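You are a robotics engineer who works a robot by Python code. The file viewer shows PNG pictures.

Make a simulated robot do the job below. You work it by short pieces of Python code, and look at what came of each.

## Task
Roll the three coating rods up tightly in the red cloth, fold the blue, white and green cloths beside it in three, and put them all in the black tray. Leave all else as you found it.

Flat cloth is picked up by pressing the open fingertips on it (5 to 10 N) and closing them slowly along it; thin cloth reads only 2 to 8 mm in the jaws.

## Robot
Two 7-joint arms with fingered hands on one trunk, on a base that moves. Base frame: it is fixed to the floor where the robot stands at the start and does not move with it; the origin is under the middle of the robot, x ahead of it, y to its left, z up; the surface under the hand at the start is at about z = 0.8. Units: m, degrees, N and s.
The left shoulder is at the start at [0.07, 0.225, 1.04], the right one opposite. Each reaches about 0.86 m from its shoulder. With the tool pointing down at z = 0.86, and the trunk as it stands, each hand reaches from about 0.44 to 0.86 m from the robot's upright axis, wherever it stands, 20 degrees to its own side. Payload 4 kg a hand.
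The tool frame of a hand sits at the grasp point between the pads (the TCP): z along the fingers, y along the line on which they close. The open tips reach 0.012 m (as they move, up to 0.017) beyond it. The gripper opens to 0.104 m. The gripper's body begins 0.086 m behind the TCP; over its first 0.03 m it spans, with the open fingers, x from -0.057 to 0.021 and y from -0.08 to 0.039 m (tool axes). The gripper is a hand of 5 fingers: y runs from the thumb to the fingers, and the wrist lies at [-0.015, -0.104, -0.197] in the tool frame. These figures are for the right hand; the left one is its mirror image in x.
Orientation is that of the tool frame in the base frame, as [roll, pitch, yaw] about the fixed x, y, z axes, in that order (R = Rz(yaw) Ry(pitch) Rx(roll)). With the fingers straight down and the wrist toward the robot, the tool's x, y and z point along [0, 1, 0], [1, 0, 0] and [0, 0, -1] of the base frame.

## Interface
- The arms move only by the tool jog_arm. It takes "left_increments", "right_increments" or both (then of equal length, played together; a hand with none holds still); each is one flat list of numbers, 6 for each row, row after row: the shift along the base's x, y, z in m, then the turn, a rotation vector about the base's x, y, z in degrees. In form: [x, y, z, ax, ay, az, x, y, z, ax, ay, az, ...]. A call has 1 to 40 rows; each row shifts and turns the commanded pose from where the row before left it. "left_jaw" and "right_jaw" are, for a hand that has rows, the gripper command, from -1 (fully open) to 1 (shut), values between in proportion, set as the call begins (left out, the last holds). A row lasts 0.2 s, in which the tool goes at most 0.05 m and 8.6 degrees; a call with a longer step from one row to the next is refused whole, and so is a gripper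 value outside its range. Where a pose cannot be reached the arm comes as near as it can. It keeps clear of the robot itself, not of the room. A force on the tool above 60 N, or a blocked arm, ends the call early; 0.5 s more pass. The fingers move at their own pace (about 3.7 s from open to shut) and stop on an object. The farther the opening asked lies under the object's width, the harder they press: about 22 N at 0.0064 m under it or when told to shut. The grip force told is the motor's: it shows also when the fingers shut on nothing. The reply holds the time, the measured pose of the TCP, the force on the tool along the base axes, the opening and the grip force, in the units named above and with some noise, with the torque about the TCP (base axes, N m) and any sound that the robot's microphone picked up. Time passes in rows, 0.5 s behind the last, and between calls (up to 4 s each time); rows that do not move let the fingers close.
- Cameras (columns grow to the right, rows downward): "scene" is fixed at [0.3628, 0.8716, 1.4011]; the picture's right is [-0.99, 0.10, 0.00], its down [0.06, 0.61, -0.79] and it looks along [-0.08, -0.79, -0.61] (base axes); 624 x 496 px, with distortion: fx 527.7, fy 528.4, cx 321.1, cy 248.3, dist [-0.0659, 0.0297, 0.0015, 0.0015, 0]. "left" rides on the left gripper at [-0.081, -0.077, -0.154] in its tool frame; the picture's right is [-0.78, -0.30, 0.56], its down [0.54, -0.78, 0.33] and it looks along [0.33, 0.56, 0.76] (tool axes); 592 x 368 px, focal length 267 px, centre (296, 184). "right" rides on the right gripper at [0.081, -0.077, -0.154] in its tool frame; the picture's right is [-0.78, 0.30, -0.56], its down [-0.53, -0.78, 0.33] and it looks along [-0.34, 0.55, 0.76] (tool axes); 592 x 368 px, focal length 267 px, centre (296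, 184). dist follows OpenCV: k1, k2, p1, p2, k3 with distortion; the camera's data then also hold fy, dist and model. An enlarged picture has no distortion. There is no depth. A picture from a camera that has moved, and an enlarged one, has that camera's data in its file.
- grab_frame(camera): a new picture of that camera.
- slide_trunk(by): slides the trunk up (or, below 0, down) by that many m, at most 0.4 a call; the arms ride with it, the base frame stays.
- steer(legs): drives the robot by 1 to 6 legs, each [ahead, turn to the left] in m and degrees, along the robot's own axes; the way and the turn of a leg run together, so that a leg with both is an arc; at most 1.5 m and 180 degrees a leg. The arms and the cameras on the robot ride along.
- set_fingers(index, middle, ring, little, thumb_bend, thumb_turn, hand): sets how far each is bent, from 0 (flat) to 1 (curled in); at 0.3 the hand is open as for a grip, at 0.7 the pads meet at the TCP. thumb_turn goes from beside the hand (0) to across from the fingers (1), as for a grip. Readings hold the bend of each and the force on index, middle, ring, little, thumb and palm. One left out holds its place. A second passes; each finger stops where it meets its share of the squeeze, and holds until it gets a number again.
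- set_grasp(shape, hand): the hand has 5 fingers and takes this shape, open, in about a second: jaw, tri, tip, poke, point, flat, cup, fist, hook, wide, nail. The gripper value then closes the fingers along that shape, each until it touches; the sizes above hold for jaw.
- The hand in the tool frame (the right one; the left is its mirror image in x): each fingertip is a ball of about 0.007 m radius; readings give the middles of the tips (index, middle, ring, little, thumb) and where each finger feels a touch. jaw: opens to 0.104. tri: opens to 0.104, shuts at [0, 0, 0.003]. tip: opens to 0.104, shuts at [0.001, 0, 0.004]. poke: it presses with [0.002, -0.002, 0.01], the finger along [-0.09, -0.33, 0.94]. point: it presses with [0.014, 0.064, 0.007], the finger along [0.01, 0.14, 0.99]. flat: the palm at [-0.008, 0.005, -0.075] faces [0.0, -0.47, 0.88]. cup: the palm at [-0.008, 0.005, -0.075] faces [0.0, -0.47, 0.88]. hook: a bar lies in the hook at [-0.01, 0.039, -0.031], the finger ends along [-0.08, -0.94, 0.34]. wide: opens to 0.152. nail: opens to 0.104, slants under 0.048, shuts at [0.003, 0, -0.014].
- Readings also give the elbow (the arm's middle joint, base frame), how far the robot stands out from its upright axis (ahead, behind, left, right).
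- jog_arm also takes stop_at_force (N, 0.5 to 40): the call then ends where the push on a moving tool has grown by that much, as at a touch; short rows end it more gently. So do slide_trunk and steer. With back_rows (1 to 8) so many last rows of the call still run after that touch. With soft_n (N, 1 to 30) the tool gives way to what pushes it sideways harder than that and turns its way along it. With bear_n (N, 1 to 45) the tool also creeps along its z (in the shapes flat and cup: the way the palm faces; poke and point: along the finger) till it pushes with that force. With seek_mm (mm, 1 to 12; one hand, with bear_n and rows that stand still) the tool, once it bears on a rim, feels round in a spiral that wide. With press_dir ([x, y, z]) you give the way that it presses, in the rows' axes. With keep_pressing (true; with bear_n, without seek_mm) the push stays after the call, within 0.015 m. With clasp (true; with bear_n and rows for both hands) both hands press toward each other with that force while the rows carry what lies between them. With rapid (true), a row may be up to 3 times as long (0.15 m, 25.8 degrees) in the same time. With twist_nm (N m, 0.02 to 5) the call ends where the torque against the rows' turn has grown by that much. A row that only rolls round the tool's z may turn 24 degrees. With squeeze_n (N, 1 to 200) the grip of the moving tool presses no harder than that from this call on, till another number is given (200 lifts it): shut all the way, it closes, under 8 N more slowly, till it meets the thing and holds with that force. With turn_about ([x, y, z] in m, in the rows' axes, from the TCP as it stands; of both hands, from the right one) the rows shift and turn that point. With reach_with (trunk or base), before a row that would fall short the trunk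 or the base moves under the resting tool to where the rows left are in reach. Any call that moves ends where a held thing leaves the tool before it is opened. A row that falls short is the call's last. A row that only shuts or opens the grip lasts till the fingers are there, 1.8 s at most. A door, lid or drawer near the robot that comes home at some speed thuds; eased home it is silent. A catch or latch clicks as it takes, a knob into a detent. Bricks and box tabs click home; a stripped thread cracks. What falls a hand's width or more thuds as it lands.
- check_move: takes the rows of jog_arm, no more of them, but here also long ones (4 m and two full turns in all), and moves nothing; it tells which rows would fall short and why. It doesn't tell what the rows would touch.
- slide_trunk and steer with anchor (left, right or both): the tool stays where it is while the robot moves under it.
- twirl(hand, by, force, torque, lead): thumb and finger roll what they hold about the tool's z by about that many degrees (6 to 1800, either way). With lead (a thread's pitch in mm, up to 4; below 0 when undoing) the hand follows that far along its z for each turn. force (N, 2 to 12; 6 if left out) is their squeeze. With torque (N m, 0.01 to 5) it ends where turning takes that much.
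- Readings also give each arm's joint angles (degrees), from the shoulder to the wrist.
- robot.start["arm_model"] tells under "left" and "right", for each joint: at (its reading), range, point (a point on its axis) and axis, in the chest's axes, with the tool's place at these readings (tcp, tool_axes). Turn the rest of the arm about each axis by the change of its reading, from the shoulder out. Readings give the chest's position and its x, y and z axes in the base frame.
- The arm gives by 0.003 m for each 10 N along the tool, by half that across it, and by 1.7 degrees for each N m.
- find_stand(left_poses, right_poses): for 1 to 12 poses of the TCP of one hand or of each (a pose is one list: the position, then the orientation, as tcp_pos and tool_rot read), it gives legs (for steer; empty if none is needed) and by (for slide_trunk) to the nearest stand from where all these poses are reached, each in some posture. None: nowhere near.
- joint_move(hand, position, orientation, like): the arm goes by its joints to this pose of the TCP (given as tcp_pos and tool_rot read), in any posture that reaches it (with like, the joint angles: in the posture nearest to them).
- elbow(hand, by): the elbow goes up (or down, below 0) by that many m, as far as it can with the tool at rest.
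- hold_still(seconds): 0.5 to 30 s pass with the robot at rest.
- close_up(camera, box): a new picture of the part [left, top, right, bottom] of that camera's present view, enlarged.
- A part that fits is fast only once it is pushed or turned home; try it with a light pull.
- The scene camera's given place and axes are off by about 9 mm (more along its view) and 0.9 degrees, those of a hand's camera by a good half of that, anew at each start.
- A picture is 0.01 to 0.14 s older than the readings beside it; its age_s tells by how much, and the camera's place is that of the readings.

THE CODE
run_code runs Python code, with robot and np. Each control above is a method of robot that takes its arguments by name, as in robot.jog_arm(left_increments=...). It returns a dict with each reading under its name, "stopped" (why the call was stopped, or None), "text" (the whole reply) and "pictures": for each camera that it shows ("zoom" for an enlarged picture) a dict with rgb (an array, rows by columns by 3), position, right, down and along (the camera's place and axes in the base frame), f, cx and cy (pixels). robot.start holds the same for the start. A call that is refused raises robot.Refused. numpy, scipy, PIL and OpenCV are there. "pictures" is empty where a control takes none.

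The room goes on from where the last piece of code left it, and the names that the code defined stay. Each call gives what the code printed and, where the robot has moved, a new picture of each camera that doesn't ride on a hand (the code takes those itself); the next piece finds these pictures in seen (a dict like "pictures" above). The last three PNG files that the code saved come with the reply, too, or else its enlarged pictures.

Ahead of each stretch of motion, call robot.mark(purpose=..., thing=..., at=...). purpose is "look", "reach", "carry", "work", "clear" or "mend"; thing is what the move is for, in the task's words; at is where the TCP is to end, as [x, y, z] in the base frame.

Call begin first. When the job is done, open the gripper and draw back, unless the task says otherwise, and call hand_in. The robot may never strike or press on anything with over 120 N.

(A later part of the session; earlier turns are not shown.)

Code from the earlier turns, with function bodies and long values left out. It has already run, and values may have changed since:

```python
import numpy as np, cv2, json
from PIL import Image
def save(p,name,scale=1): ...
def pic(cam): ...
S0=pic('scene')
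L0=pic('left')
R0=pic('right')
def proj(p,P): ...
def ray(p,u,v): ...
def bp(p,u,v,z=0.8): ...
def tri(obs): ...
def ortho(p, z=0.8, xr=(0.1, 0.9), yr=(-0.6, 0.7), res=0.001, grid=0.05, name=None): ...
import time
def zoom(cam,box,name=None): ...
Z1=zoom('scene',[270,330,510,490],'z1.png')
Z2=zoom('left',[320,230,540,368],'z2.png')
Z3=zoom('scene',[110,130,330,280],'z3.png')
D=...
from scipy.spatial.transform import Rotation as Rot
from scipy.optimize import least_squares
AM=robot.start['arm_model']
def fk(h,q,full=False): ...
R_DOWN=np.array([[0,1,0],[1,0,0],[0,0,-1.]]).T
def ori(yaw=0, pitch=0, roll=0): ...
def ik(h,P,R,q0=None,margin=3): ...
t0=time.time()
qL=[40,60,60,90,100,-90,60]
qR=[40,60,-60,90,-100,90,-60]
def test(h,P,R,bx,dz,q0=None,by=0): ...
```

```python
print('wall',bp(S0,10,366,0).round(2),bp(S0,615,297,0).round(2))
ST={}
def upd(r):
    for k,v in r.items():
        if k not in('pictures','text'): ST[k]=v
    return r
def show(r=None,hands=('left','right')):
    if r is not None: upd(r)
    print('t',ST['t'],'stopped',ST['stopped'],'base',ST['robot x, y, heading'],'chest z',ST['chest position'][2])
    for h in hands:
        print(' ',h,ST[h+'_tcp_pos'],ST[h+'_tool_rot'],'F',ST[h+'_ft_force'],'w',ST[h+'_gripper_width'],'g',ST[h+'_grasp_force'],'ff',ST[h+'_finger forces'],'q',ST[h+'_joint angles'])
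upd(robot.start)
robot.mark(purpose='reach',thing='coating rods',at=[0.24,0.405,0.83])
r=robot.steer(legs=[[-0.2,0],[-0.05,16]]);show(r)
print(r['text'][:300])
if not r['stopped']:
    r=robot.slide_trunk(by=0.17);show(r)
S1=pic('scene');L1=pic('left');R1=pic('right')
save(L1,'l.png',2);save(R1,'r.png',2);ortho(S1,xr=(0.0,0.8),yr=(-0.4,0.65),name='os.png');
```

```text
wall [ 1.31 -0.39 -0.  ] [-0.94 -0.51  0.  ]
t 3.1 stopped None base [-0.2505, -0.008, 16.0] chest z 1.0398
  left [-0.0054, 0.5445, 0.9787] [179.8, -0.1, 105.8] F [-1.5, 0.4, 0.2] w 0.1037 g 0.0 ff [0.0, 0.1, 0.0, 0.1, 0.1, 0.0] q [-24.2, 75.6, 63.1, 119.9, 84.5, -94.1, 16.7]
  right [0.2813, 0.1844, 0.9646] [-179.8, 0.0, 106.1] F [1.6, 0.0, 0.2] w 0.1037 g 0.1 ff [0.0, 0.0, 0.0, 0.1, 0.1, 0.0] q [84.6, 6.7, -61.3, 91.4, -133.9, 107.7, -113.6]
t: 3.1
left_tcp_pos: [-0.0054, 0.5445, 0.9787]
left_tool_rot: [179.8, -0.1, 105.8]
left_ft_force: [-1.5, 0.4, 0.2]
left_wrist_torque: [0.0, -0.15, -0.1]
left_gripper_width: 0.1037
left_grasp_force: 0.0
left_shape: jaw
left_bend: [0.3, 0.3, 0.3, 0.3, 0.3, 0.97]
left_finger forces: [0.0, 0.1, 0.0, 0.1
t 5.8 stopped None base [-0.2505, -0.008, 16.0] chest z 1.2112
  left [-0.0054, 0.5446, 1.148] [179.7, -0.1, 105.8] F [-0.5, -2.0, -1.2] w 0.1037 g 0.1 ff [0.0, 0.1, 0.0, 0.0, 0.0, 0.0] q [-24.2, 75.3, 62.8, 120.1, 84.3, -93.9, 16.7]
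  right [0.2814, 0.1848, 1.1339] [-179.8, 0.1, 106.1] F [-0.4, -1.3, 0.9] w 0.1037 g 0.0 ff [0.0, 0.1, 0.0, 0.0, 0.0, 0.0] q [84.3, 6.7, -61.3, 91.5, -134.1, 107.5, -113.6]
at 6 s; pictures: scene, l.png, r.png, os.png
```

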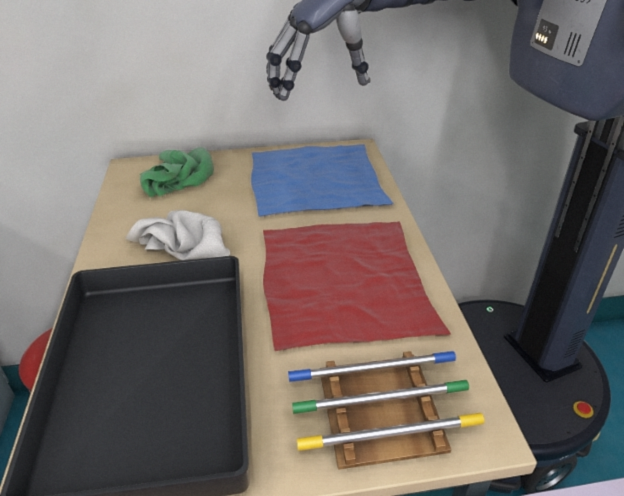

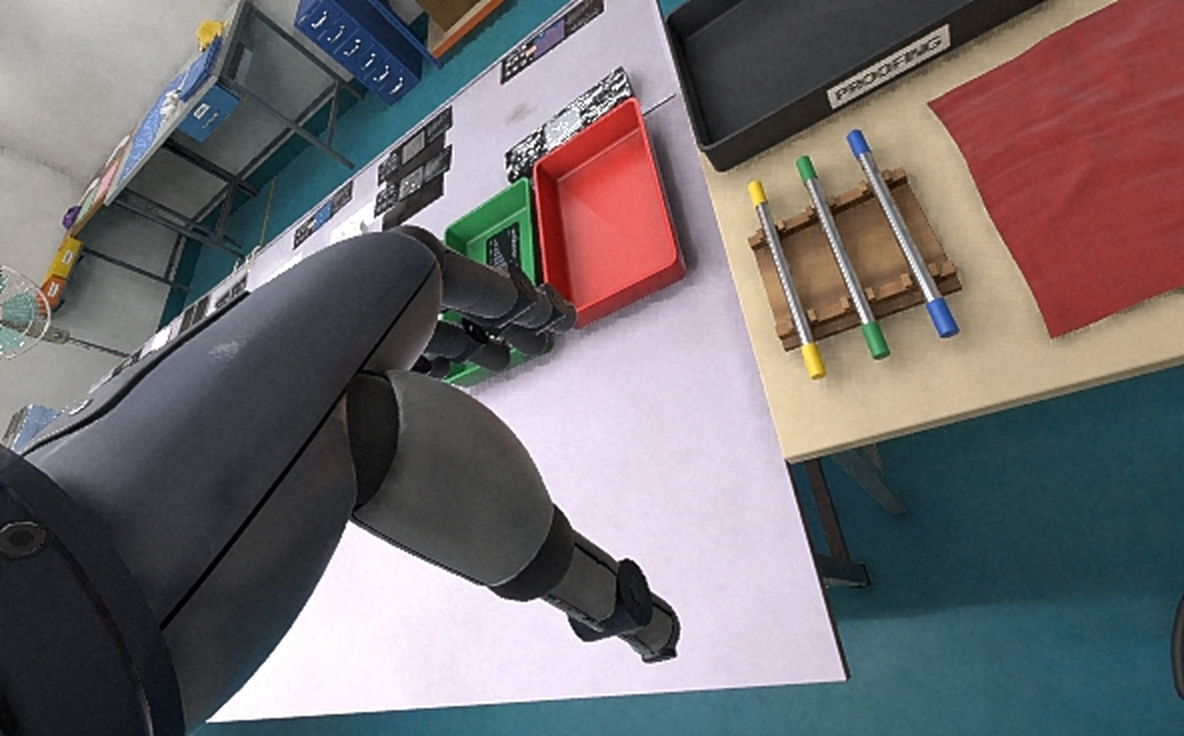

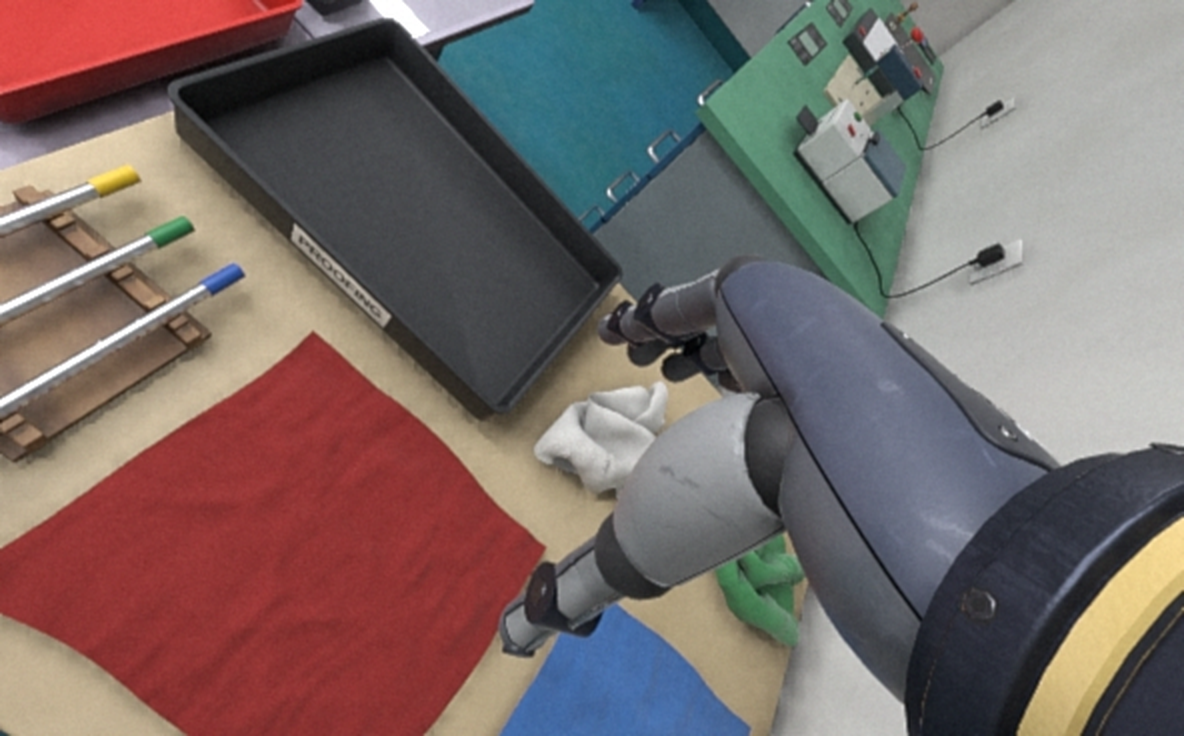

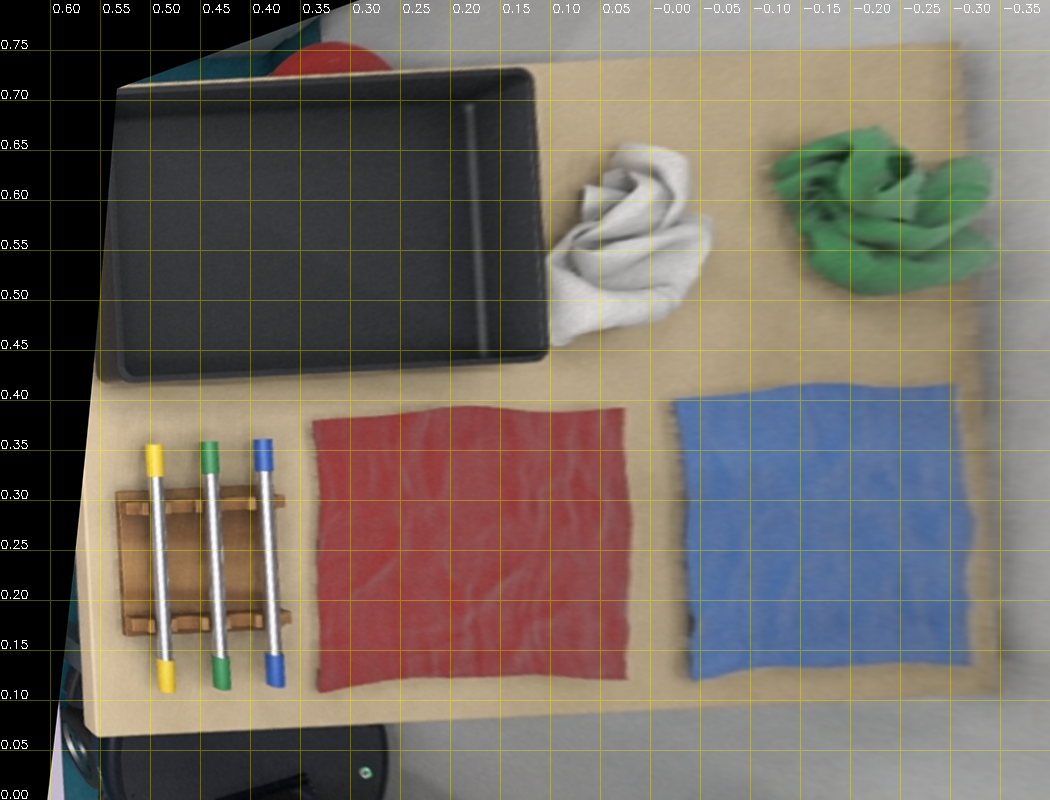

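```python
from scipy.spatial.transform import Slerp
from scipy.interpolate import PchipInterpolator
def pose(h):
    return np.array(ST[h+'_tcp_pos'],float),Rot.from_euler('xyz',ST[h+'_tool_rot'],degrees=True).as_matrix()
def jawv(w): return float(np.clip(1-2*w/0.104,-1,1))
def curve(P0,R0,wps):
    # dense smooth curve through waypoints; parameter = waypoint index
    Ps=np.array([P0]+[np.array(w[0],float) for w in wps]);Rs=[R0]
    for w in wps: Rs.append(w[1] if len(w)>1 and w[1] is not None else Rs[-1])
    return Ps,Rot.from_matrix(np.array(Rs))
def plan(targets,v=0.04,w=7.5,ease=True,nmin=1):
    cs={h:curve(*pose(h),wps) for h,wps in targets.items()}
    n=len(next(iter(targets.values())))
    seg=np.zeros(n)
    vs=np.broadcast_to(np.array(v,float),(n,))
    for h,(Ps,Rs) in cs.items():
        for i in range(n):
            seg[i]=max(seg[i],np.linalg.norm(Ps[i+1]-Ps[i])/vs[i],np.degrees((Rs[i+1]*Rs[i].inv()).magnitude())/w,1e-3)
    T=np.r_[0,np.cumsum(seg)]
    N=max(nmin,int(np.ceil(T[-1]))+(1 if ease and T[-1]>2 else 0))
    while True:
        wt=np.ones(N)
        if ease and N>=4: wt[0]=0.6;wt[-1]=0.45
        ts=np.r_[0,np.cumsum(wt)]/wt.sum()*T[-1];ts[-1]=T[-1]
        out={};ok=True
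        for h,(Ps,Rs) in cs.items():
            P=PchipInterpolator(T,Ps)(ts) if n>1 else Ps[0]+np.outer(ts/T[-1],Ps[1]-Ps[0])
            R=Slerp(T,Rs)(ts)
            dP=np.diff(P,axis=0);dR=np.degrees((R[1:]*R[:-1].inv()).as_rotvec())
            if np.linalg.norm(dP,axis=1).max()>0.049 or np.linalg.norm(dR,axis=1).max()>8.5: ok=False
            out[h]=np.c_[dP,dR]
        if ok: return out
        N+=1
def flat(a): return [float(round(x,5)) for x in np.asarray(a).ravel()]
def chk(targets,**k):
    rows=plan(targets,**k)
    r=robot.check_move(**{h+'_increments':flat(a) for h,a in rows.items()});print(len(next(iter(rows.values()))),'rows:',r['text'][:700]);return r
def go(targets,v=0.04,w=7.5,ease=True,nmin=1,jaw=None,hold=0,quiet=False,**kw):
    rows=plan(targets,v,w,ease,nmin)
    if hold: rows={h:np.r_[a,np.zeros((hold,6))] for h,a in rows.items()}
    N=len(next(iter(rows.values())))
    for s in range(0,N,40):
        a={h+'_increments':flat(x[s:s+40]) for h,x in rows.items()}
        if jaw:
            for h,j in jaw.items(): a[h+'_jaw']=j
        r=upd(robot.jog_arm(**a,**kw))
        if r['stopped']: break
    if not quiet: show(hands=list(targets))
    extra(r)
    return r
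def extra(r):
    for l in r['text'].split('\n'):
        k=l.split(':')[0]
        if k not in ST or 'sound' in k: 
            if l.strip(): print('   >>',l[:300])
def still(hs,n=1,jaw=None,**kw):
    a={h+'_increments':[0.0]*(6*n) for h in hs}
    if jaw:
        for h,j in jaw.items(): a[h+'_jaw']=j
    r=upd(robot.jog_arm(**a,**kw));show(hands=hs);extra(r);return r
def rel(h,d,R=None):
    P,R0=pose(h);return (P+np.array(d,float),R0 if R is None else R)
ROD={'blue':np.array([0.2427,0.4055,0.828]),'green':np.array([0.2404,0.4565,0.828]),'yellow':np.array([0.238,0.5085,0.828])}
for yaw in(93,-87):
  for k in('blue','yellow'):
    print(yaw,k);chk({'left':[(ROD[k]+[0,0,0.07],ori(yaw)),(ROD[k],None),(ROD[k]+[0,0,0.05],None),([0.2,0.2,0.87],ori(2.5)),([0.18,0.18,0.815],None)]})
# consistency of cameras on the red corners
print(tri([(S1,274,349),(L1,464,51.5),(R1,156.5,166),(L0,482,215)]))
print(tri([(S1,450,333),(L1,526,169)]));print(tri([(S1,263,230),(R1,272.5,273.5)]))
print(tri([(S1,289,376),(L1,427,67),(R1,120.5,135.5)]),tri([(S1,297,444.5),(L1,377,91.5),(R1,68,87.5)]))
```

```text
93 blue
29 rows: every row is in reach
left fingertips at the last pose, as now bent (base frame): [[0.238, 0.176, 0.813], [0.238, 0.193, 0.812], [0.238, 0.21, 0.816], [0.235, 0.225, 0.835], [0.121, 0.177, 0.814]]
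93 yellow
29 rows: every row is in reach
left fingertips at the last pose, as now bent (base frame): [[0.238, 0.176, 0.813], [0.238, 0.193, 0.812], [0.238, 0.21, 0.816], [0.235, 0.225, 0.835], [0.121, 0.177, 0.814]]
-87 blue
32 rows: every row is in reach
left fingertips at the last pose, as now bent (base frame): [[0.238, 0.176, 0.813], [0.238, 0.193, 0.812], [0.238, 0.21, 0.816], [0.234, 0.225, 0.835], [0.12, 0.177, 0.814]]
-87 yellow
32 rows: left hand would fall short: row 16 (row 16: the arm is stretched; short by 0.02 m and 0.0 degrees; another posture of the arm reaches the last pose; with reach_with the robot looks for a place from which the rows are in reach)
left fingertips at the last pose, as now bent (base frame): [[0.237, 0.176, 0.813], [0.238, 0.193, 0.812], [0.238, 0.21, 0.816], [0.234, 0.225, 0.835], [0.12, 0.177, 0.814]]
(array([0.3765331 , 0.34507487, 0.81142122]), [0.002975077766505986, 0.0018566119227985457, 0.005842205558100534, 0.0020485535220519206])
(array([0.11449634, 0.34483347, 0.81613509]), [0.00023528459851407025, 0.00023528459851409602])
(array([0.38531965, 0.05734864, 0.81678298]), [0.006860662950683178, 0.006860662950683093])
(array([0.35979416, 0.41293781, 0.8336149 ]), [0.0015604680506809106, 0.0035476907626472327, 0.0035090164446214905]) (array([0.35709398, 0.51433252, 0.83237322]), [0.002787275513754664, 0.005812116388631072, 0.0047280583198762395])
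at 6 s; pictures: scene
```

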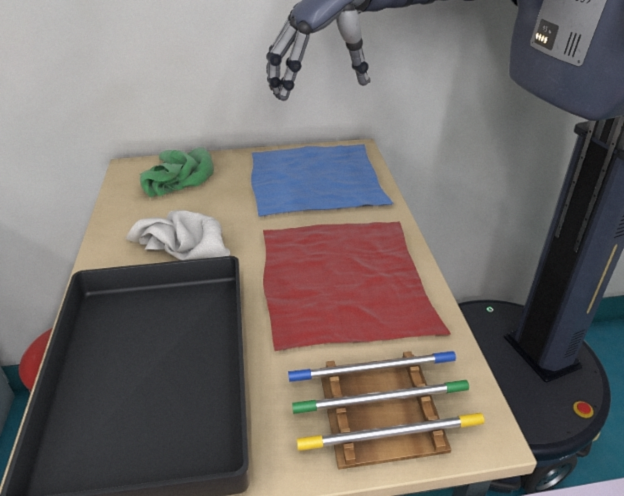

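```python
def tile(items,name,cols=4,sz=300):
    # items: (pic, u, v, half, label) -> crops with pixel ticks
    ims=[]
    for p,u,v,hf,lab in items:
        u0,v0=int(round(u))-hf,int(round(v))-hf; s=sz/(2*hf)
        M=np.array([[s,0,-(u0)*s],[0,s,-(v0)*s]],float)
        im=cv2.warpAffine(p['rgb'],M,(sz,sz),flags=cv2.INTER_CUBIC)
        st=5 if hf<=16 else (10 if hf<=40 else 20)
        for a in range((u0//st+1)*st,u0+2*hf,st):
            x=int((a-u0)*s);cv2.line(im,(x,0),(x,8),(255,255,0),1);cv2.putText(im,str(a),(x-12,20),0,0.35,(255,255,0),1)
            for b in range((v0//st+1)*st,v0+2*hf,st): cv2.circle(im,(x,int((b-v0)*s)),1,(0,255,255),-1)
        for b in range((v0//st+1)*st,v0+2*hf,st):
            y=int((b-v0)*s);cv2.line(im,(0,y),(8,y),(255,255,0),1);cv2.putText(im,str(b),(10,y+4),0,0.35,(255,255,0),1)
        cv2.putText(im,lab,(60,sz-8),0,0.5,(255,0,255),2);ims.append(im)
    while len(ims)%cols: ims.append(np.zeros((sz,sz,3),np.uint8))
    Image.fromarray(np.vstack([np.hstack(ims[i:i+cols]) for i in range(0,len(ims),cols)])).save(name)
def avg(cam,n=6):
    ps=[pic(cam) for _ in range(n)];p=dict(ps[0]);p['rgb']=np.mean([q['rgb'] for q in ps],0).round().astype(np.uint8);return p
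S1=avg('scene');L1=avg('left');R1=avg('right')
tile([(S1,274,349,12,'S redFL'),(S1,450,333,12,'S redNL'),(S1,263,230,12,'S redFR'),(S1,400,221,12,'S redNR'),
(S1,258,215,12,'S bluFL'),(S1,252,152,12,'S bluFR'),(S1,535,463,12,'S tabNL'),(S1,363,79,12,'S1 Rthumb'),
(S0,315,322,12,'S0 Lthumb'),(S0,186,156,12,'S0 Rthumb'),(S0,200,349,12,'S0 Lfing'),(S1,283,94,12,'S1 Rfing')],'a.png')
tile([(L0,482,215,12,'L0 redFL'),(L1,464,51,12,'L1 redFL'),(L1,526,169,12,'L1 redNL'),(L1,393,230,12,'L1 tabNL'),
(R1,156,166,12,'R1 redFL'),(R1,272,273,12,'R1 redFR'),(R1,309,302,12,'R1 bluFL'),(R1,372,362,12,'R1 bluFR'),
(L1,329,319,16,'L thumb'),(R1,261,317,16,'R thumb'),(L1,280,157,16,'L idx'),(R1,307,163,16,'R idx')],'b.png')
print(ST['left_fingertips'],ST['right_fingertips'])
```

```text
[[-0.0064, 0.0581, 0.0033], [0.0108, 0.0594, 0.0043], [0.0276, 0.0606, 0.0002], [0.0435, 0.0571, -0.0194], [0.0002, -0.059, 0.0021]] [[0.0059, 0.0575, 0.0026], [-0.0115, 0.0587, 0.0032], [-0.0282, 0.0586, 0.0], [-0.043, 0.057, -0.0185], [-0.0007, -0.0589, 0.0026]]
at 6 s; pictures: a.png, b.png
```

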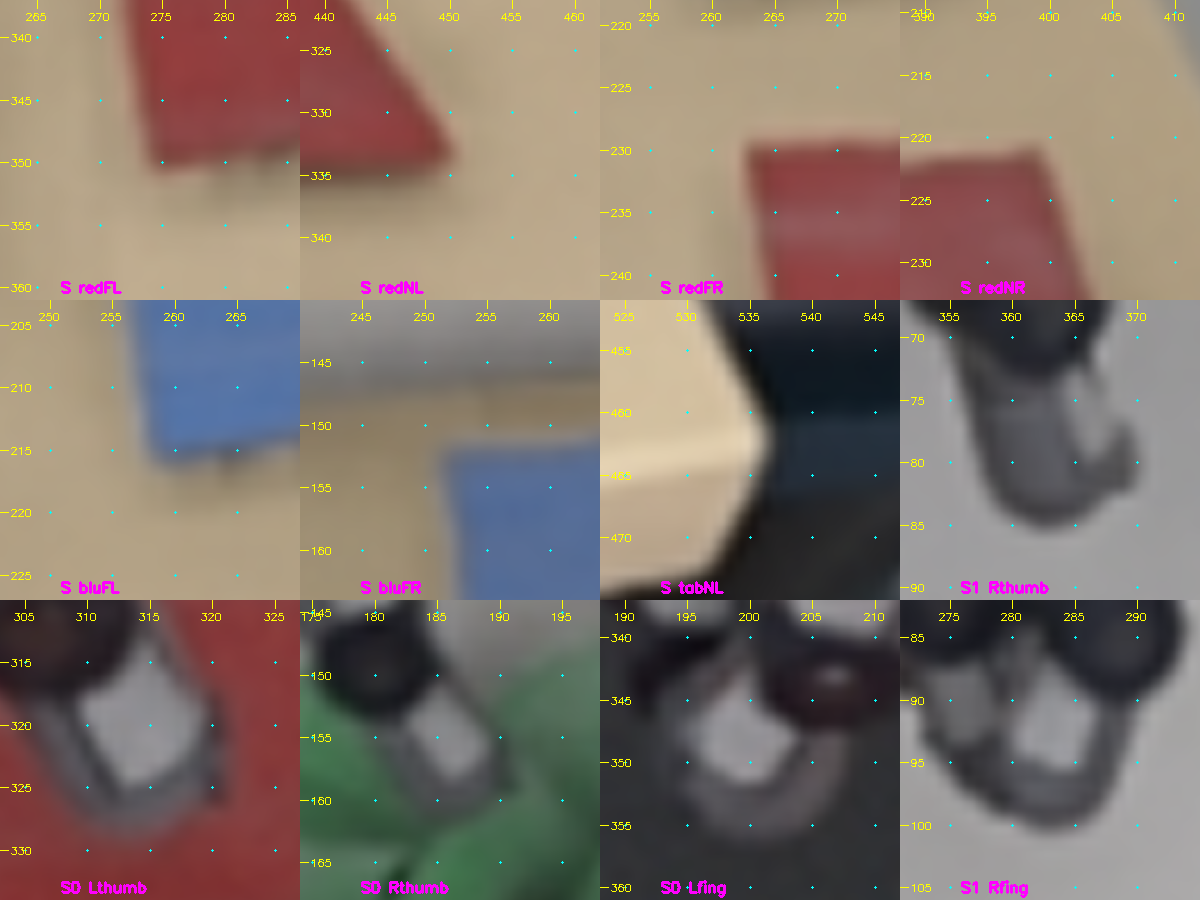

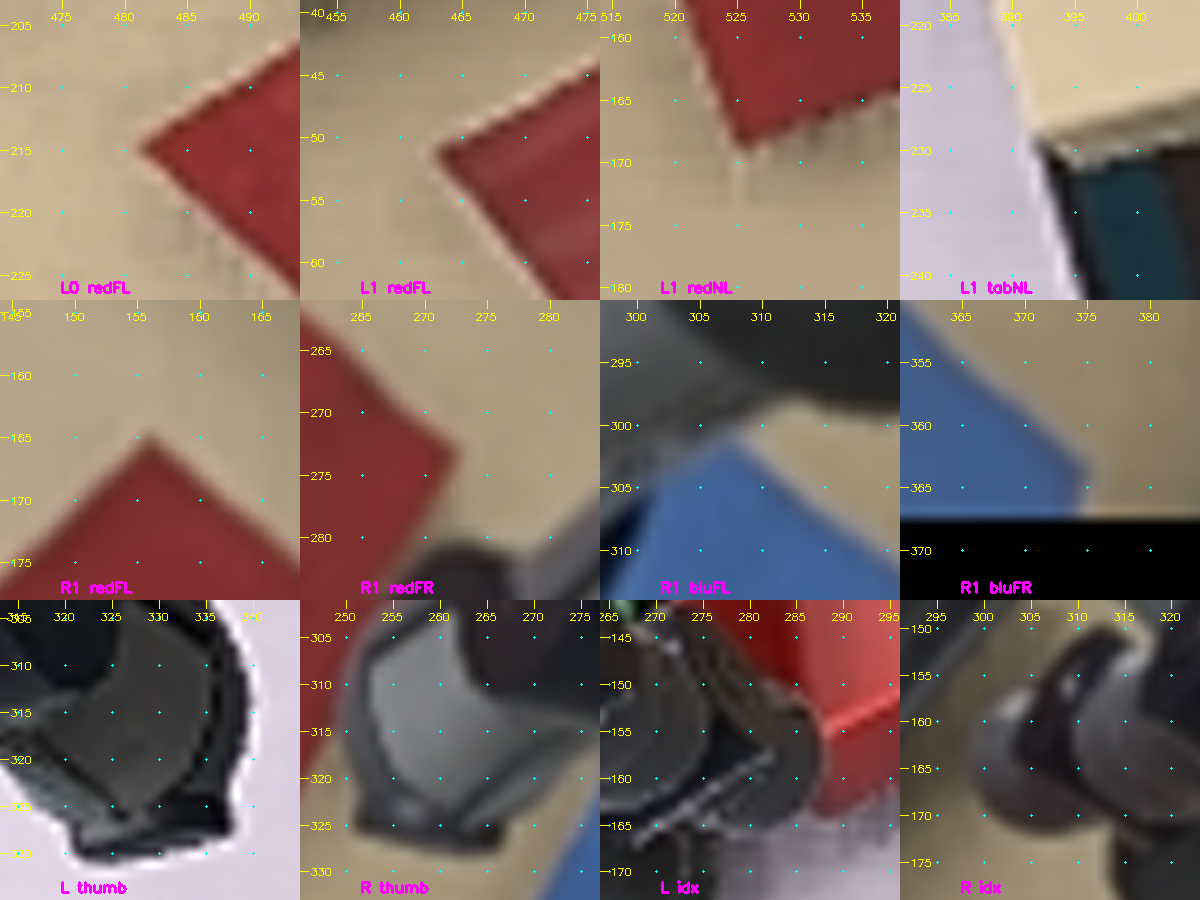

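```python
def capc(p,P):
    u,v=proj(p,P);out=[]
    return u,v
def blob(p,col,uv,rad=22):
    hsv=cv2.cvtColor(p['rgb'],cv2.COLOR_RGB2HSV).astype(int);H,S,V=hsv[...,0],hsv[...,1],hsv[...,2]
    m={'blue':(H>100)&(H<125)&(S>110),'green':(H>55)&(H<85)&(S>80),'yellow':(H>18)&(H<35)&(S>150)&(V>120)}[col]
    n,lab,st,c=cv2.connectedComponentsWithStats(m.astype(np.uint8))
    best=[(np.hypot(*(c[i]-uv)),i) for i in range(1,n) if st[i,4]>30]
    if not best: return None
    d,i=min(best);return c[i] if d<rad else None
dirr=np.array([np.cos(np.radians(2.9)),np.sin(np.radians(2.9)),0])
pics={'S':S1,'L0':L0,'L1':L1,'R1':R1,'R0':R0}
obs=[];X0={}
for k in ROD:
    for e,sg in(('F',1),('N',-1)):
        X0[k+e]=ROD[k]+sg*0.103*dirr
        for n in('S','L0','L1','R1'):
            uv=proj(pics[n],X0[k+e])
            if 5<uv[0]<580 and 5<uv[1]<(490 if n=='S' else 360):
                c=blob(pics[n],k,uv)
                if c is not None: obs.append((n,k+e,*c))
man={'redFL':{'S':(274,351.2),'L0':(480.8,215),'L1':(462.6,51.1),'R1':(156,164.5)},'redNL':{'S':(451,334),'L1':(525.5,169.3)},'redFR':{'S':(262.5,229.3),'R1':(273,273.2)},
'bluFL':{'S':(257.7,216.4),'R1':(307.7,300.3)},'bluFR':{'S':(251.2,152.2),'R1':(375.7,363.3)},'tabNL':{'S':(536,461.5),'L1':(392.2,228.5)}}
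for k,d in man.items():
    X0[k]=bp(S1,*d['S'])
    for n,uv in d.items(): obs.append((n,k,*uv))
def tipsW(st,h):
    P=np.array(st[h+'_tcp_pos']);R=Rot.from_euler('xyz',st[h+'_tool_rot'],degrees=True).as_matrix();return P+np.array(st[h+'_fingertips'])@R.T
T0l,T0r,T1l,T1r=tipsW(robot.start,'left'),tipsW(robot.start,'right'),tipsW(ST,'left'),tipsW(ST,'right')
print(proj(S1,T0l).round(1),proj(S1,T0r).round(1),proj(S1,T1r).round(1),proj(L1,T1l).round(1),proj(R1,T1r).round(1))
fixed=[('S',T1r[4],362.8,80.2),('S',T0l[4],313.8,322.7),('S',T0r[4],186.2,158.3),('S',T1r[0],283.3,95.7),('L1',T1l[0],279.5,157),('R1',T1r[0],307,163.5)]
def corr(p,c):
    B=np.array([p['right'],p['down'],p['along']]).T
    U,_,Vt=np.linalg.svd(B);B=U@Vt
    B2=B@Rot.from_rotvec(np.radians(c[3:])).as_matrix()
    q=dict(p);q['position']=p['position']+B@c[:3]/1000;q['right'],q['down'],q['along']=B2.T;return q
names=list(X0)
def unpack(x): return {'S':x[:6],'L':x[6:12],'R':x[12:18]},{k:x[18+3*i:21+3*i]/1000 for i,k in enumerate(names)}
def res(x):
    C,X=unpack(x);cp={n:corr(p,C[n[0]]) for n,p in pics.items()};r=[]
    for n,k,u,v in obs: r+=list((proj(cp[n],X[k])-[u,v])/0.7)
    for n,P,u,v in fixed: r+=list((proj(cp[n],P)-[u,v])/1.5)
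    r+=list(C['S']/[6,6,9,.6,.6,.6])+list(C['L']/[3,3,5,.4,.4,.4])+list(C['R']/[3,3,5,.4,.4,.4])
    z=np.array([X[k][2] for k in names[:6]]);r+=list((z-z.mean())/0.0005)
    z=np.array([X[k][2] for k in names[6:11]]);r+=list((z-z.mean())/0.001);r.append((z.mean()-0.002-X['tabNL'][2])/0.002)
    return np.array(r)
s=least_squares(res,np.r_[np.zeros(18),np.concatenate([X0[k] for k in names])*1000],loss='soft_l1')
CAL,X=unpack(s.x);print({k:v.round(2) for k,v in CAL.items()});print({k:v.round(4) for k,v in X.items()})
r=res(s.x)
for i,o in enumerate(obs): print(o[0],o[1],(r[2*i:2*i+2]*0.7).round(1),end='; ')
print((r[2*len(obs):2*len(obs)+12]*1.5).round(1))
```

```text
[[211.5 329.2]
 [209.4 341.5]
 [206.7 350.9]
 [206.5 349.5]
 [317.6 325.8]] [[125.6 167.5]
 [126.9 163. ]
 [128.4 156.9]
 [128.7 143.6]
 [193.7 161.8]] [[291.6 102.2]
 [286.5  98.1]
 [282.6  91.5]
 [279.6  74.6]
 [369.   88.1]] [[283.2 168.4]
 [268.1 178.9]
 [250.3 186.8]
 [220.8 192.7]
 [327.5 323.1]] [[309.7 168.5]
 [325.3 179.1]
 [342.  188.4]
 [370.1 192.3]
 [265.1 322.3]]
{'S': array([ 0.82,  0.53, 11.73, -0.44,  0.51,  0.68]), 'L': array([ 0.63,  6.02,  4.21, -0.52,  0.43,  0.24]), 'R': array([ 1.83,  3.45, -4.65, -0.15, -0.03,  0.12])}
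{'blueF': array([0.3406, 0.4141, 0.8278]), 'blueN': array([0.1397, 0.4069, 0.8278]), 'greenF': array([0.3391, 0.4641, 0.8278]), 'greenN': array([0.1379, 0.4567, 0.8278]), 'yellowF': array([0.3378, 0.5145, 0.8275]), 'yellowN': array([0.135 , 0.5075, 0.8277]), 'redFL': array([0.3721, 0.3477, 0.8027]), 'redNL': array([0.107 , 0.3454, 0.8028]), 'redFR': array([0.3814, 0.0491, 0.8031]), 'bluFL': array([ 0.3899, -0.0441,  0.8024]), 'bluFR': array([ 0.4   , -0.2725,  0.8027]), 'tabNL': array([0.0654, 0.5576, 0.7997])}
S blueF [0.2 0.1]; L0 blueF [ 0.  -0.2]; L1 blueF [0.2 0.2]; R1 blueF [-0.1 -0.1]; S blueN [-0.1  0.2]; L1 blueN [0.1 0.1]; S greenF [0.1 0.2]; L0 greenF [ 0.3 -0.2]; L1 greenF [0.1 0.1]; R1 greenF [-0.1 -0.5]; S greenN [-0.2  0.2]; L1 greenN [0.2 0.2]; S yellowF [-0.5 -4.1]; L0 yellowF [-1.6  0.2]; L1 yellowF [0.2 0.4]; R1 yellowF [-0.2  0.2]; S yellowN [-0.1 -0.1]; L1 yellowN [-0.2  0.1]; S redFL [0.8 0.3]; L0 redFL [-0. -0.]; L1 redFL [-0.4 -0.4]; R1 redFL [0.4 0.2]; S redNL [0.1 0.2]; L1 redNL [ 0.1 -0.1]; S redFR [0.2 1.8]; R1 redFR [0.6 0.2]; S bluFL [ -0.4 -11.6]; R1 bluFL [-1.4  0. ]; S bluFR [0.1 0.1]; R1 bluFR [ 0.1 -0. ]; S tabNL [ 0.3 -0.1]; L1 tabNL [-0.  -0.4]; [-0.1  0.2 -0.8  0.2 -0.7 -0.7  0.7 -0.4  0.6  1.2  0.3  0.5]
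at 6 s; pictures: none, as the robot has not moved
```

```python
obs=[o for o in obs if (o[0],o[1]) not in(('R1','bluFL'),('S','yellowF'),('L0','yellowF'))]
s=least_squares(res,s.x,loss='soft_l1')
CAL,X=unpack(s.x);print({k:v.round(2) for k,v in CAL.items()});print({k:v.round(4) for k,v in X.items()})
r=res(s.x);print(np.abs(r).max())
def cpic(cam,n=1): return corr(avg(cam,n) if n>1 else pic(cam),CAL[cam[0].upper()])
def czoom(cam,box,name=None):
    p=zoom(cam,box,name);return corr(p,CAL[cam[0].upper()])
SC=corr(S1,CAL['S'])
ortho(SC,z=0.802,xr=(0.0,0.8),yr=(-0.35,0.62),name='os.png')
for k in ROD:
    ROD[k]=(X[k+'F']+X[k+'N'])/2;d=X[k+'F']-X[k+'N'];print(k,ROD[k].round(4),np.degrees(np.arctan2(d[1],d[0])))
print(bp(SC,399.7,220.7,0.802))
```

```text
{'S': array([ 0.4 ,  0.25, 12.15, -0.46,  0.54,  0.64]), 'L': array([ 1.09,  7.32,  5.08, -0.3 ,  0.35,  0.16]), 'R': array([ 1.7 ,  3.65, -5.7 , -0.04,  0.07,  0.17])}
{'blueF': array([0.3408, 0.4145, 0.8291]), 'blueN': array([0.14  , 0.4076, 0.8292]), 'greenF': array([0.3393, 0.4643, 0.8291]), 'greenN': array([0.1382, 0.4573, 0.8292]), 'yellowF': array([0.3387, 0.5148, 0.8292]), 'yellowN': array([0.1354, 0.5079, 0.8291]), 'redFL': array([0.3723, 0.3483, 0.8041]), 'redNL': array([0.1075, 0.3464, 0.8043]), 'redFR': array([0.3813, 0.0498, 0.8046]), 'bluFL': array([3.896e-01, 6.000e-04, 8.042e-01]), 'bluFR': array([ 0.3999, -0.2711,  0.8041]), 'tabNL': array([0.0659, 0.5579, 0.8011])}
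2.4409461765270644
blue [0.2404 0.411  0.8292] 1.9721041885241317
green [0.2388 0.4608 0.8292] 1.9886393585686493
yellow [0.237  0.5114 0.8291] 1.9279829633196675
[0.11533021 0.04492548 0.802     ]
at 6 s; pictures: os.png
```

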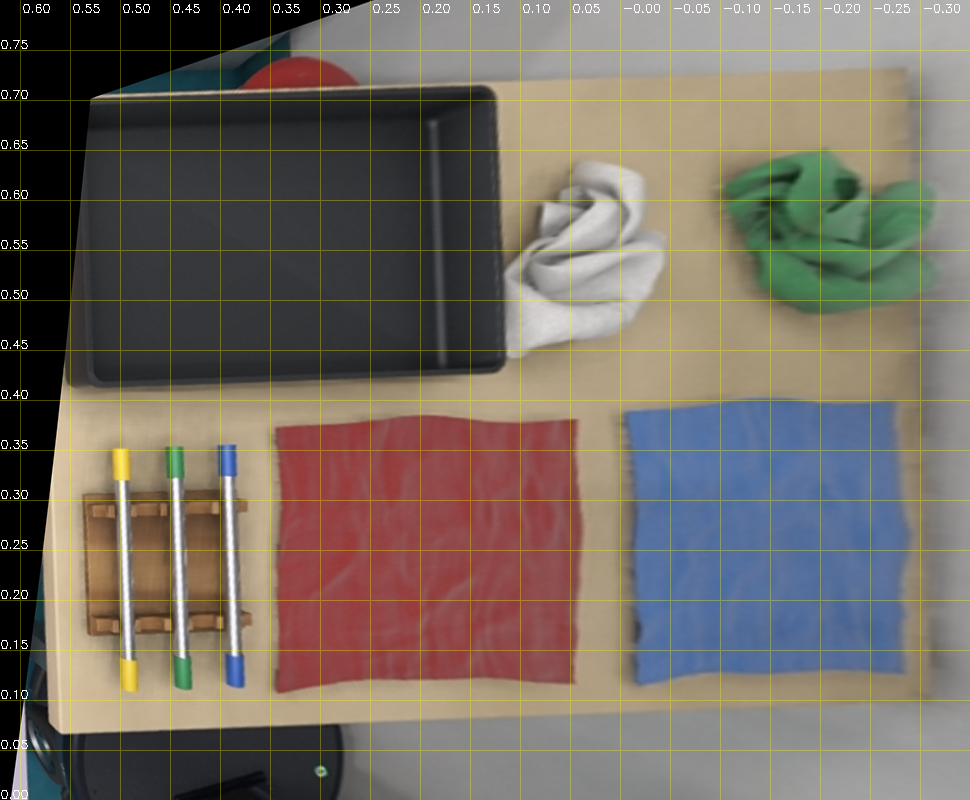

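```python
robot.mark(purpose='reach',thing='blue coating rod',at=[0.240,0.411,0.830])
G=ROD['blue']+[0.003,0,0]
r=go({'left':[(G+[-0.04,0.02,0.12],ori(80)),(G+[0,0,0.04],ori(92))]},v=0.042,jaw={'left':jawv(0.04)})
print(ST['left_fingertips'])
L=cpic('left');save(L,'l.png',2)
def draw(p,pts,name,scale=2,col=(255,0,255)):
    im=np.array(Image.fromarray(p['rgb']).resize((int(p['rgb'].shape[1]*scale),int(p['rgb'].shape[0]*scale)),Image.LANCZOS))
    for u,v in proj(p,np.array(pts)):
        cv2.circle(im,(int((u+.5)*scale),int((v+.5)*scale)),3,col,-1)
    Image.fromarray(im).save(name)
draw(L,[X[k+e] for k in ROD for e in 'FN']+[ROD[k] for k in ROD]+list(tipsW(ST,'left')),'l.png')
```

```text
t 9.9 stopped None base [-0.2505, -0.008, 16.0] chest z 1.2095
  left [0.2426, 0.4103, 0.8694] [-179.7, 0.0, -177.8] F [-0.9, 0.5, -0.2] w 0.0401 g 0.0 ff [0.1, 0.0, 0.0, 0.0, 0.0, 0.0] q [56.9, 31.0, -64.3, 84.4, 28.5, -111.6, 114.7]
[[-0.0056, 0.0279, 0.0039], [0.0105, 0.0257, 0.0048], [0.0272, 0.0273, -0.0003], [0.0431, 0.0296, -0.0123], [0.0006, -0.0286, 0.0023]]
at 10 s; pictures: scene, l.png
```

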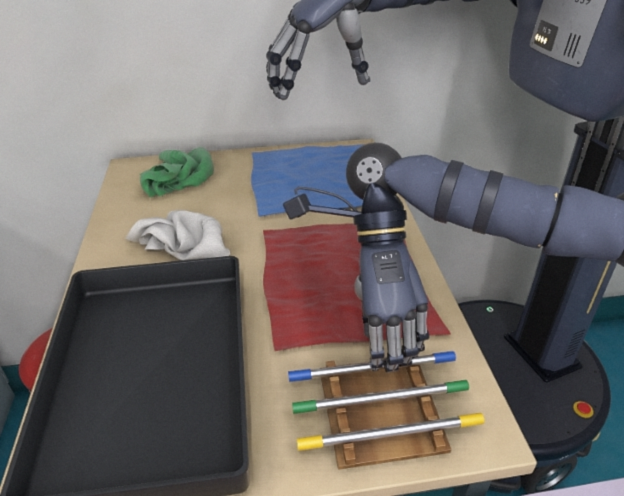

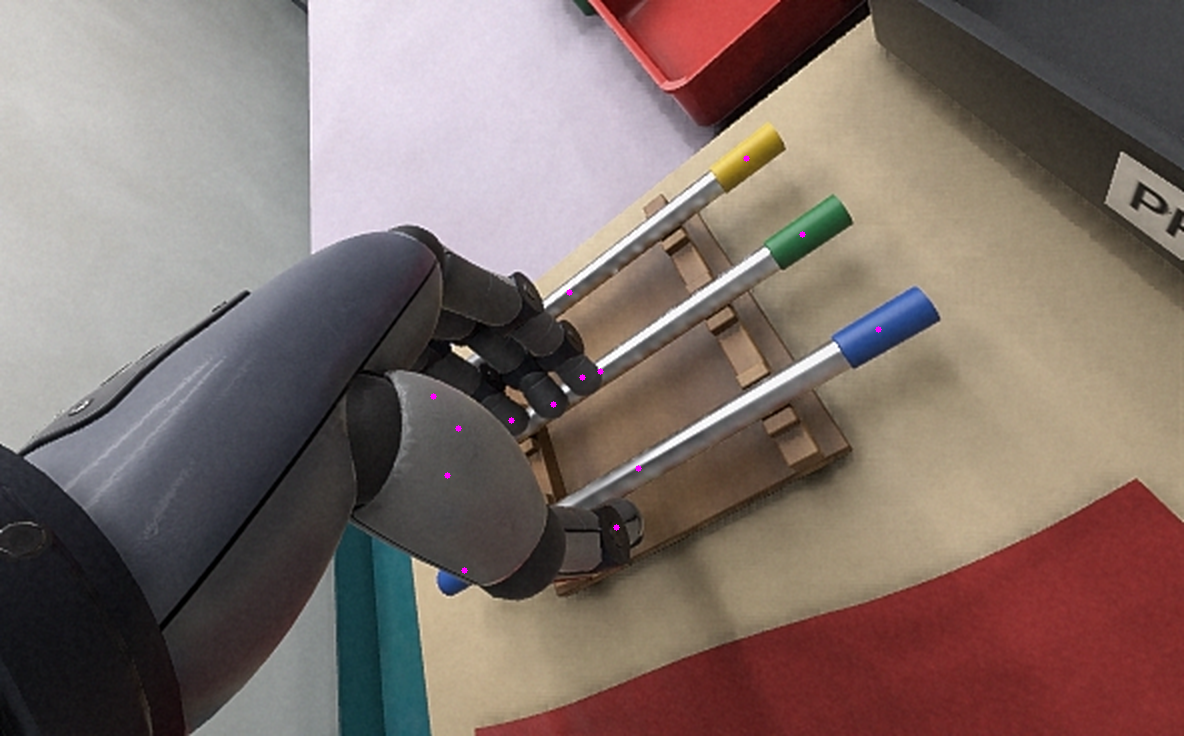

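```python
r=go({'left':[([G[0],G[1],0.8305],ori(92))]},v=0.02)
r=still(['left'],1,jaw={'left':1},squeeze_n=14)
print(ST['left_fingertips'])
if ST['left_gripper_width']>0.016: r=still(['left'],2)
robot.mark(purpose='carry',thing='blue coating rod',at=[0.262,0.197,0.814])
r=go({'left':[rel('left',[0,0,0.045])]},v=0.02)
L=cpic('left');draw(L,[pose('left')[0]]+list(tipsW(ST,'left')),'l.png')
```

```text
t 10.7 stopped None base [-0.2505, -0.008, 16.0] chest z 1.2096
  left [0.2437, 0.4111, 0.8317] [179.6, -0.3, -178.4] F [0.5, 0.2, 2.2] w 0.04 g 0.1 ff [0.0, 2.5, 0.0, 0.0, 0.0, 0.1] q [54.2, 29.6, -65.6, 80.4, 25.8, -107.1, 114.9]
t 12.7 stopped None base [-0.2505, -0.008, 16.0] chest z 1.2095
  left [0.2434, 0.4123, 0.8312] [179.8, -0.4, -178.5] F [-0.4, 2.7, -0.5] w 0.0085 g 14.0 ff [6.9, 3.8, 3.2, 0.0, 12.6, 0.0] q [54.1, 29.7, -65.6, 80.5, 25.9, -107.1, 114.8]
[[-0.0057, 0.0097, 0.004], [0.011, 0.0098, 0.0036], [0.0281, 0.0101, 0.0017], [0.0412, 0.0072, -0.0117], [0.0008, -0.0141, 0.0031]]
t 14.0 stopped None base [-0.2505, -0.008, 16.0] chest z 1.2104
  left [0.2437, 0.4121, 0.8758] [179.8, -0.3, -178.4] F [-1.2, 1.5, -1.4] w 0.0083 g 14.1 ff [8.2, 3.3, 1.4, 0.0, 13.0, 0.1] q [57.4, 31.0, -64.3, 84.5, 28.3, -112.2, 113.7]
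at 14 s; pictures: scene, l.png
```

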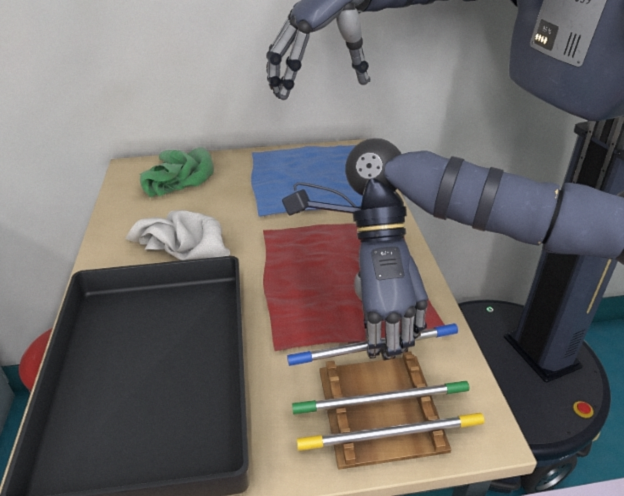

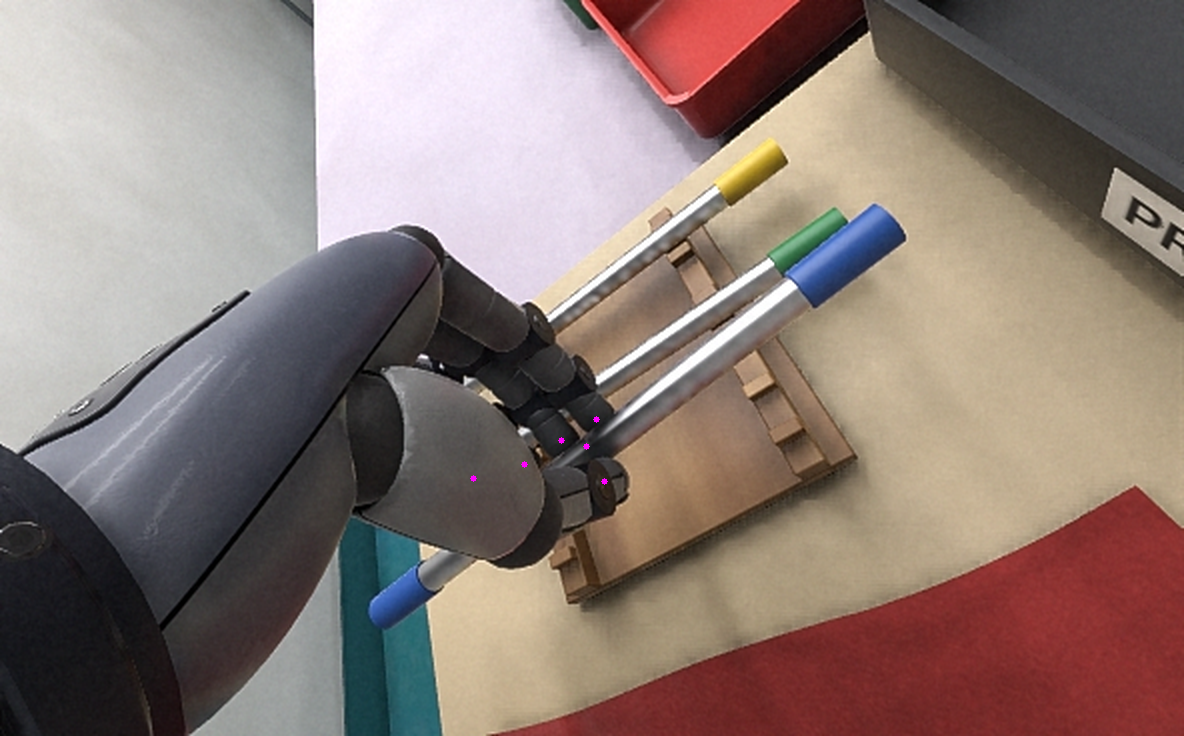

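```python
def rodin(col,h='left',guess=None):
    S=cpic('scene');L=cpic(h);P,R=pose(h);out=[]
    for sg in(-1,1):
        g=P+R@np.array([sg*0.101+0.003,-0.002,0.002])
        a=blob(S,col,proj(S,g),25);b=blob(L,col,proj(L,g),45)
        Xc,e=tri([(S,*a),(L,*b)]);out.append(R.T@(Xc-P));print(col,Xc.round(4),np.round(e,4),out[-1].round(4))
    return np.array(out)
E=rodin('blue')
```

```text
blue [0.3419 0.4236 0.8743] [0.0016 0.0016] [-0.0984  0.0087  0.001 ]
blue [0.1405 0.3977 0.8735] [0.0004 0.0004] [ 0.1036 -0.0115  0.0028]
at 14 s; pictures: none, as the robot has not moved
```

```python
def place_pose(E,x,y,z,ang=1.3):
    d=E[1]-E[0];yo=np.degrees(np.arctan2(-d[1],d[0]))
    R=ori(ang-yo);c=E.mean(0);P=np.array([x,y,0])-R@c;P[2]=z;return P,R
P,R=place_pose(E,0.268,0.197,0.822)
r=go({'left':[(P+[0,0.07,0.05],ori(25)),(P+[0,0.004,0.022],R),(P,R)]},v=[0.04,0.03,0.015])
r=go({'left':[(P+[0,0,-0.014],R)]},v=0.003,ease=False,stop_at_force=5)
print(ST['left_fingertips'])
z=czoom('scene',[250,210,470,385],'z.png')
L=cpic('left');save(L,'l.png',2)
```

```text
t 17.9 stopped None base [-0.2505, -0.008, 16.0] chest z 1.2095
  left [0.2696, 0.1941, 0.8225] [180.0, 0.3, 85.9] F [-0.2, 0.3, -1.1] w 0.0063 g 14.7 ff [7.6, 3.9, 1.2, 0.0, 12.9, 0.0] q [57.4, 30.7, -81.2, 97.9, 31.8, -61.1, 54.9]
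t 19.6 stopped stopped in row 5 (left hand): the force on the tool changed by as much as was asked; the commanded pose now lies on the row's line, as far along as the tool got base [-0.2505, -0.008, 16.0] chest z 1.2095
  left [0.2695, 0.1935, 0.8141] [179.8, -0.1, 85.8] F [-1.0, -0.3, 0.0] w 0.0063 g 14.2 ff [9.3, 4.2, 1.3, 0.0, 14.7, 0.1] q [56.5, 30.2, -81.4, 97.0, 30.5, -60.6, 55.0]
[[-0.0058, 0.0098, 0.0037], [0.0106, 0.0093, 0.0031], [0.0281, 0.0082, -0.0001], [0.0416, 0.0049, -0.0124], [-0.0014, -0.0136, 0.003]]
at 20 s; pictures: scene, z.png, l.png
```

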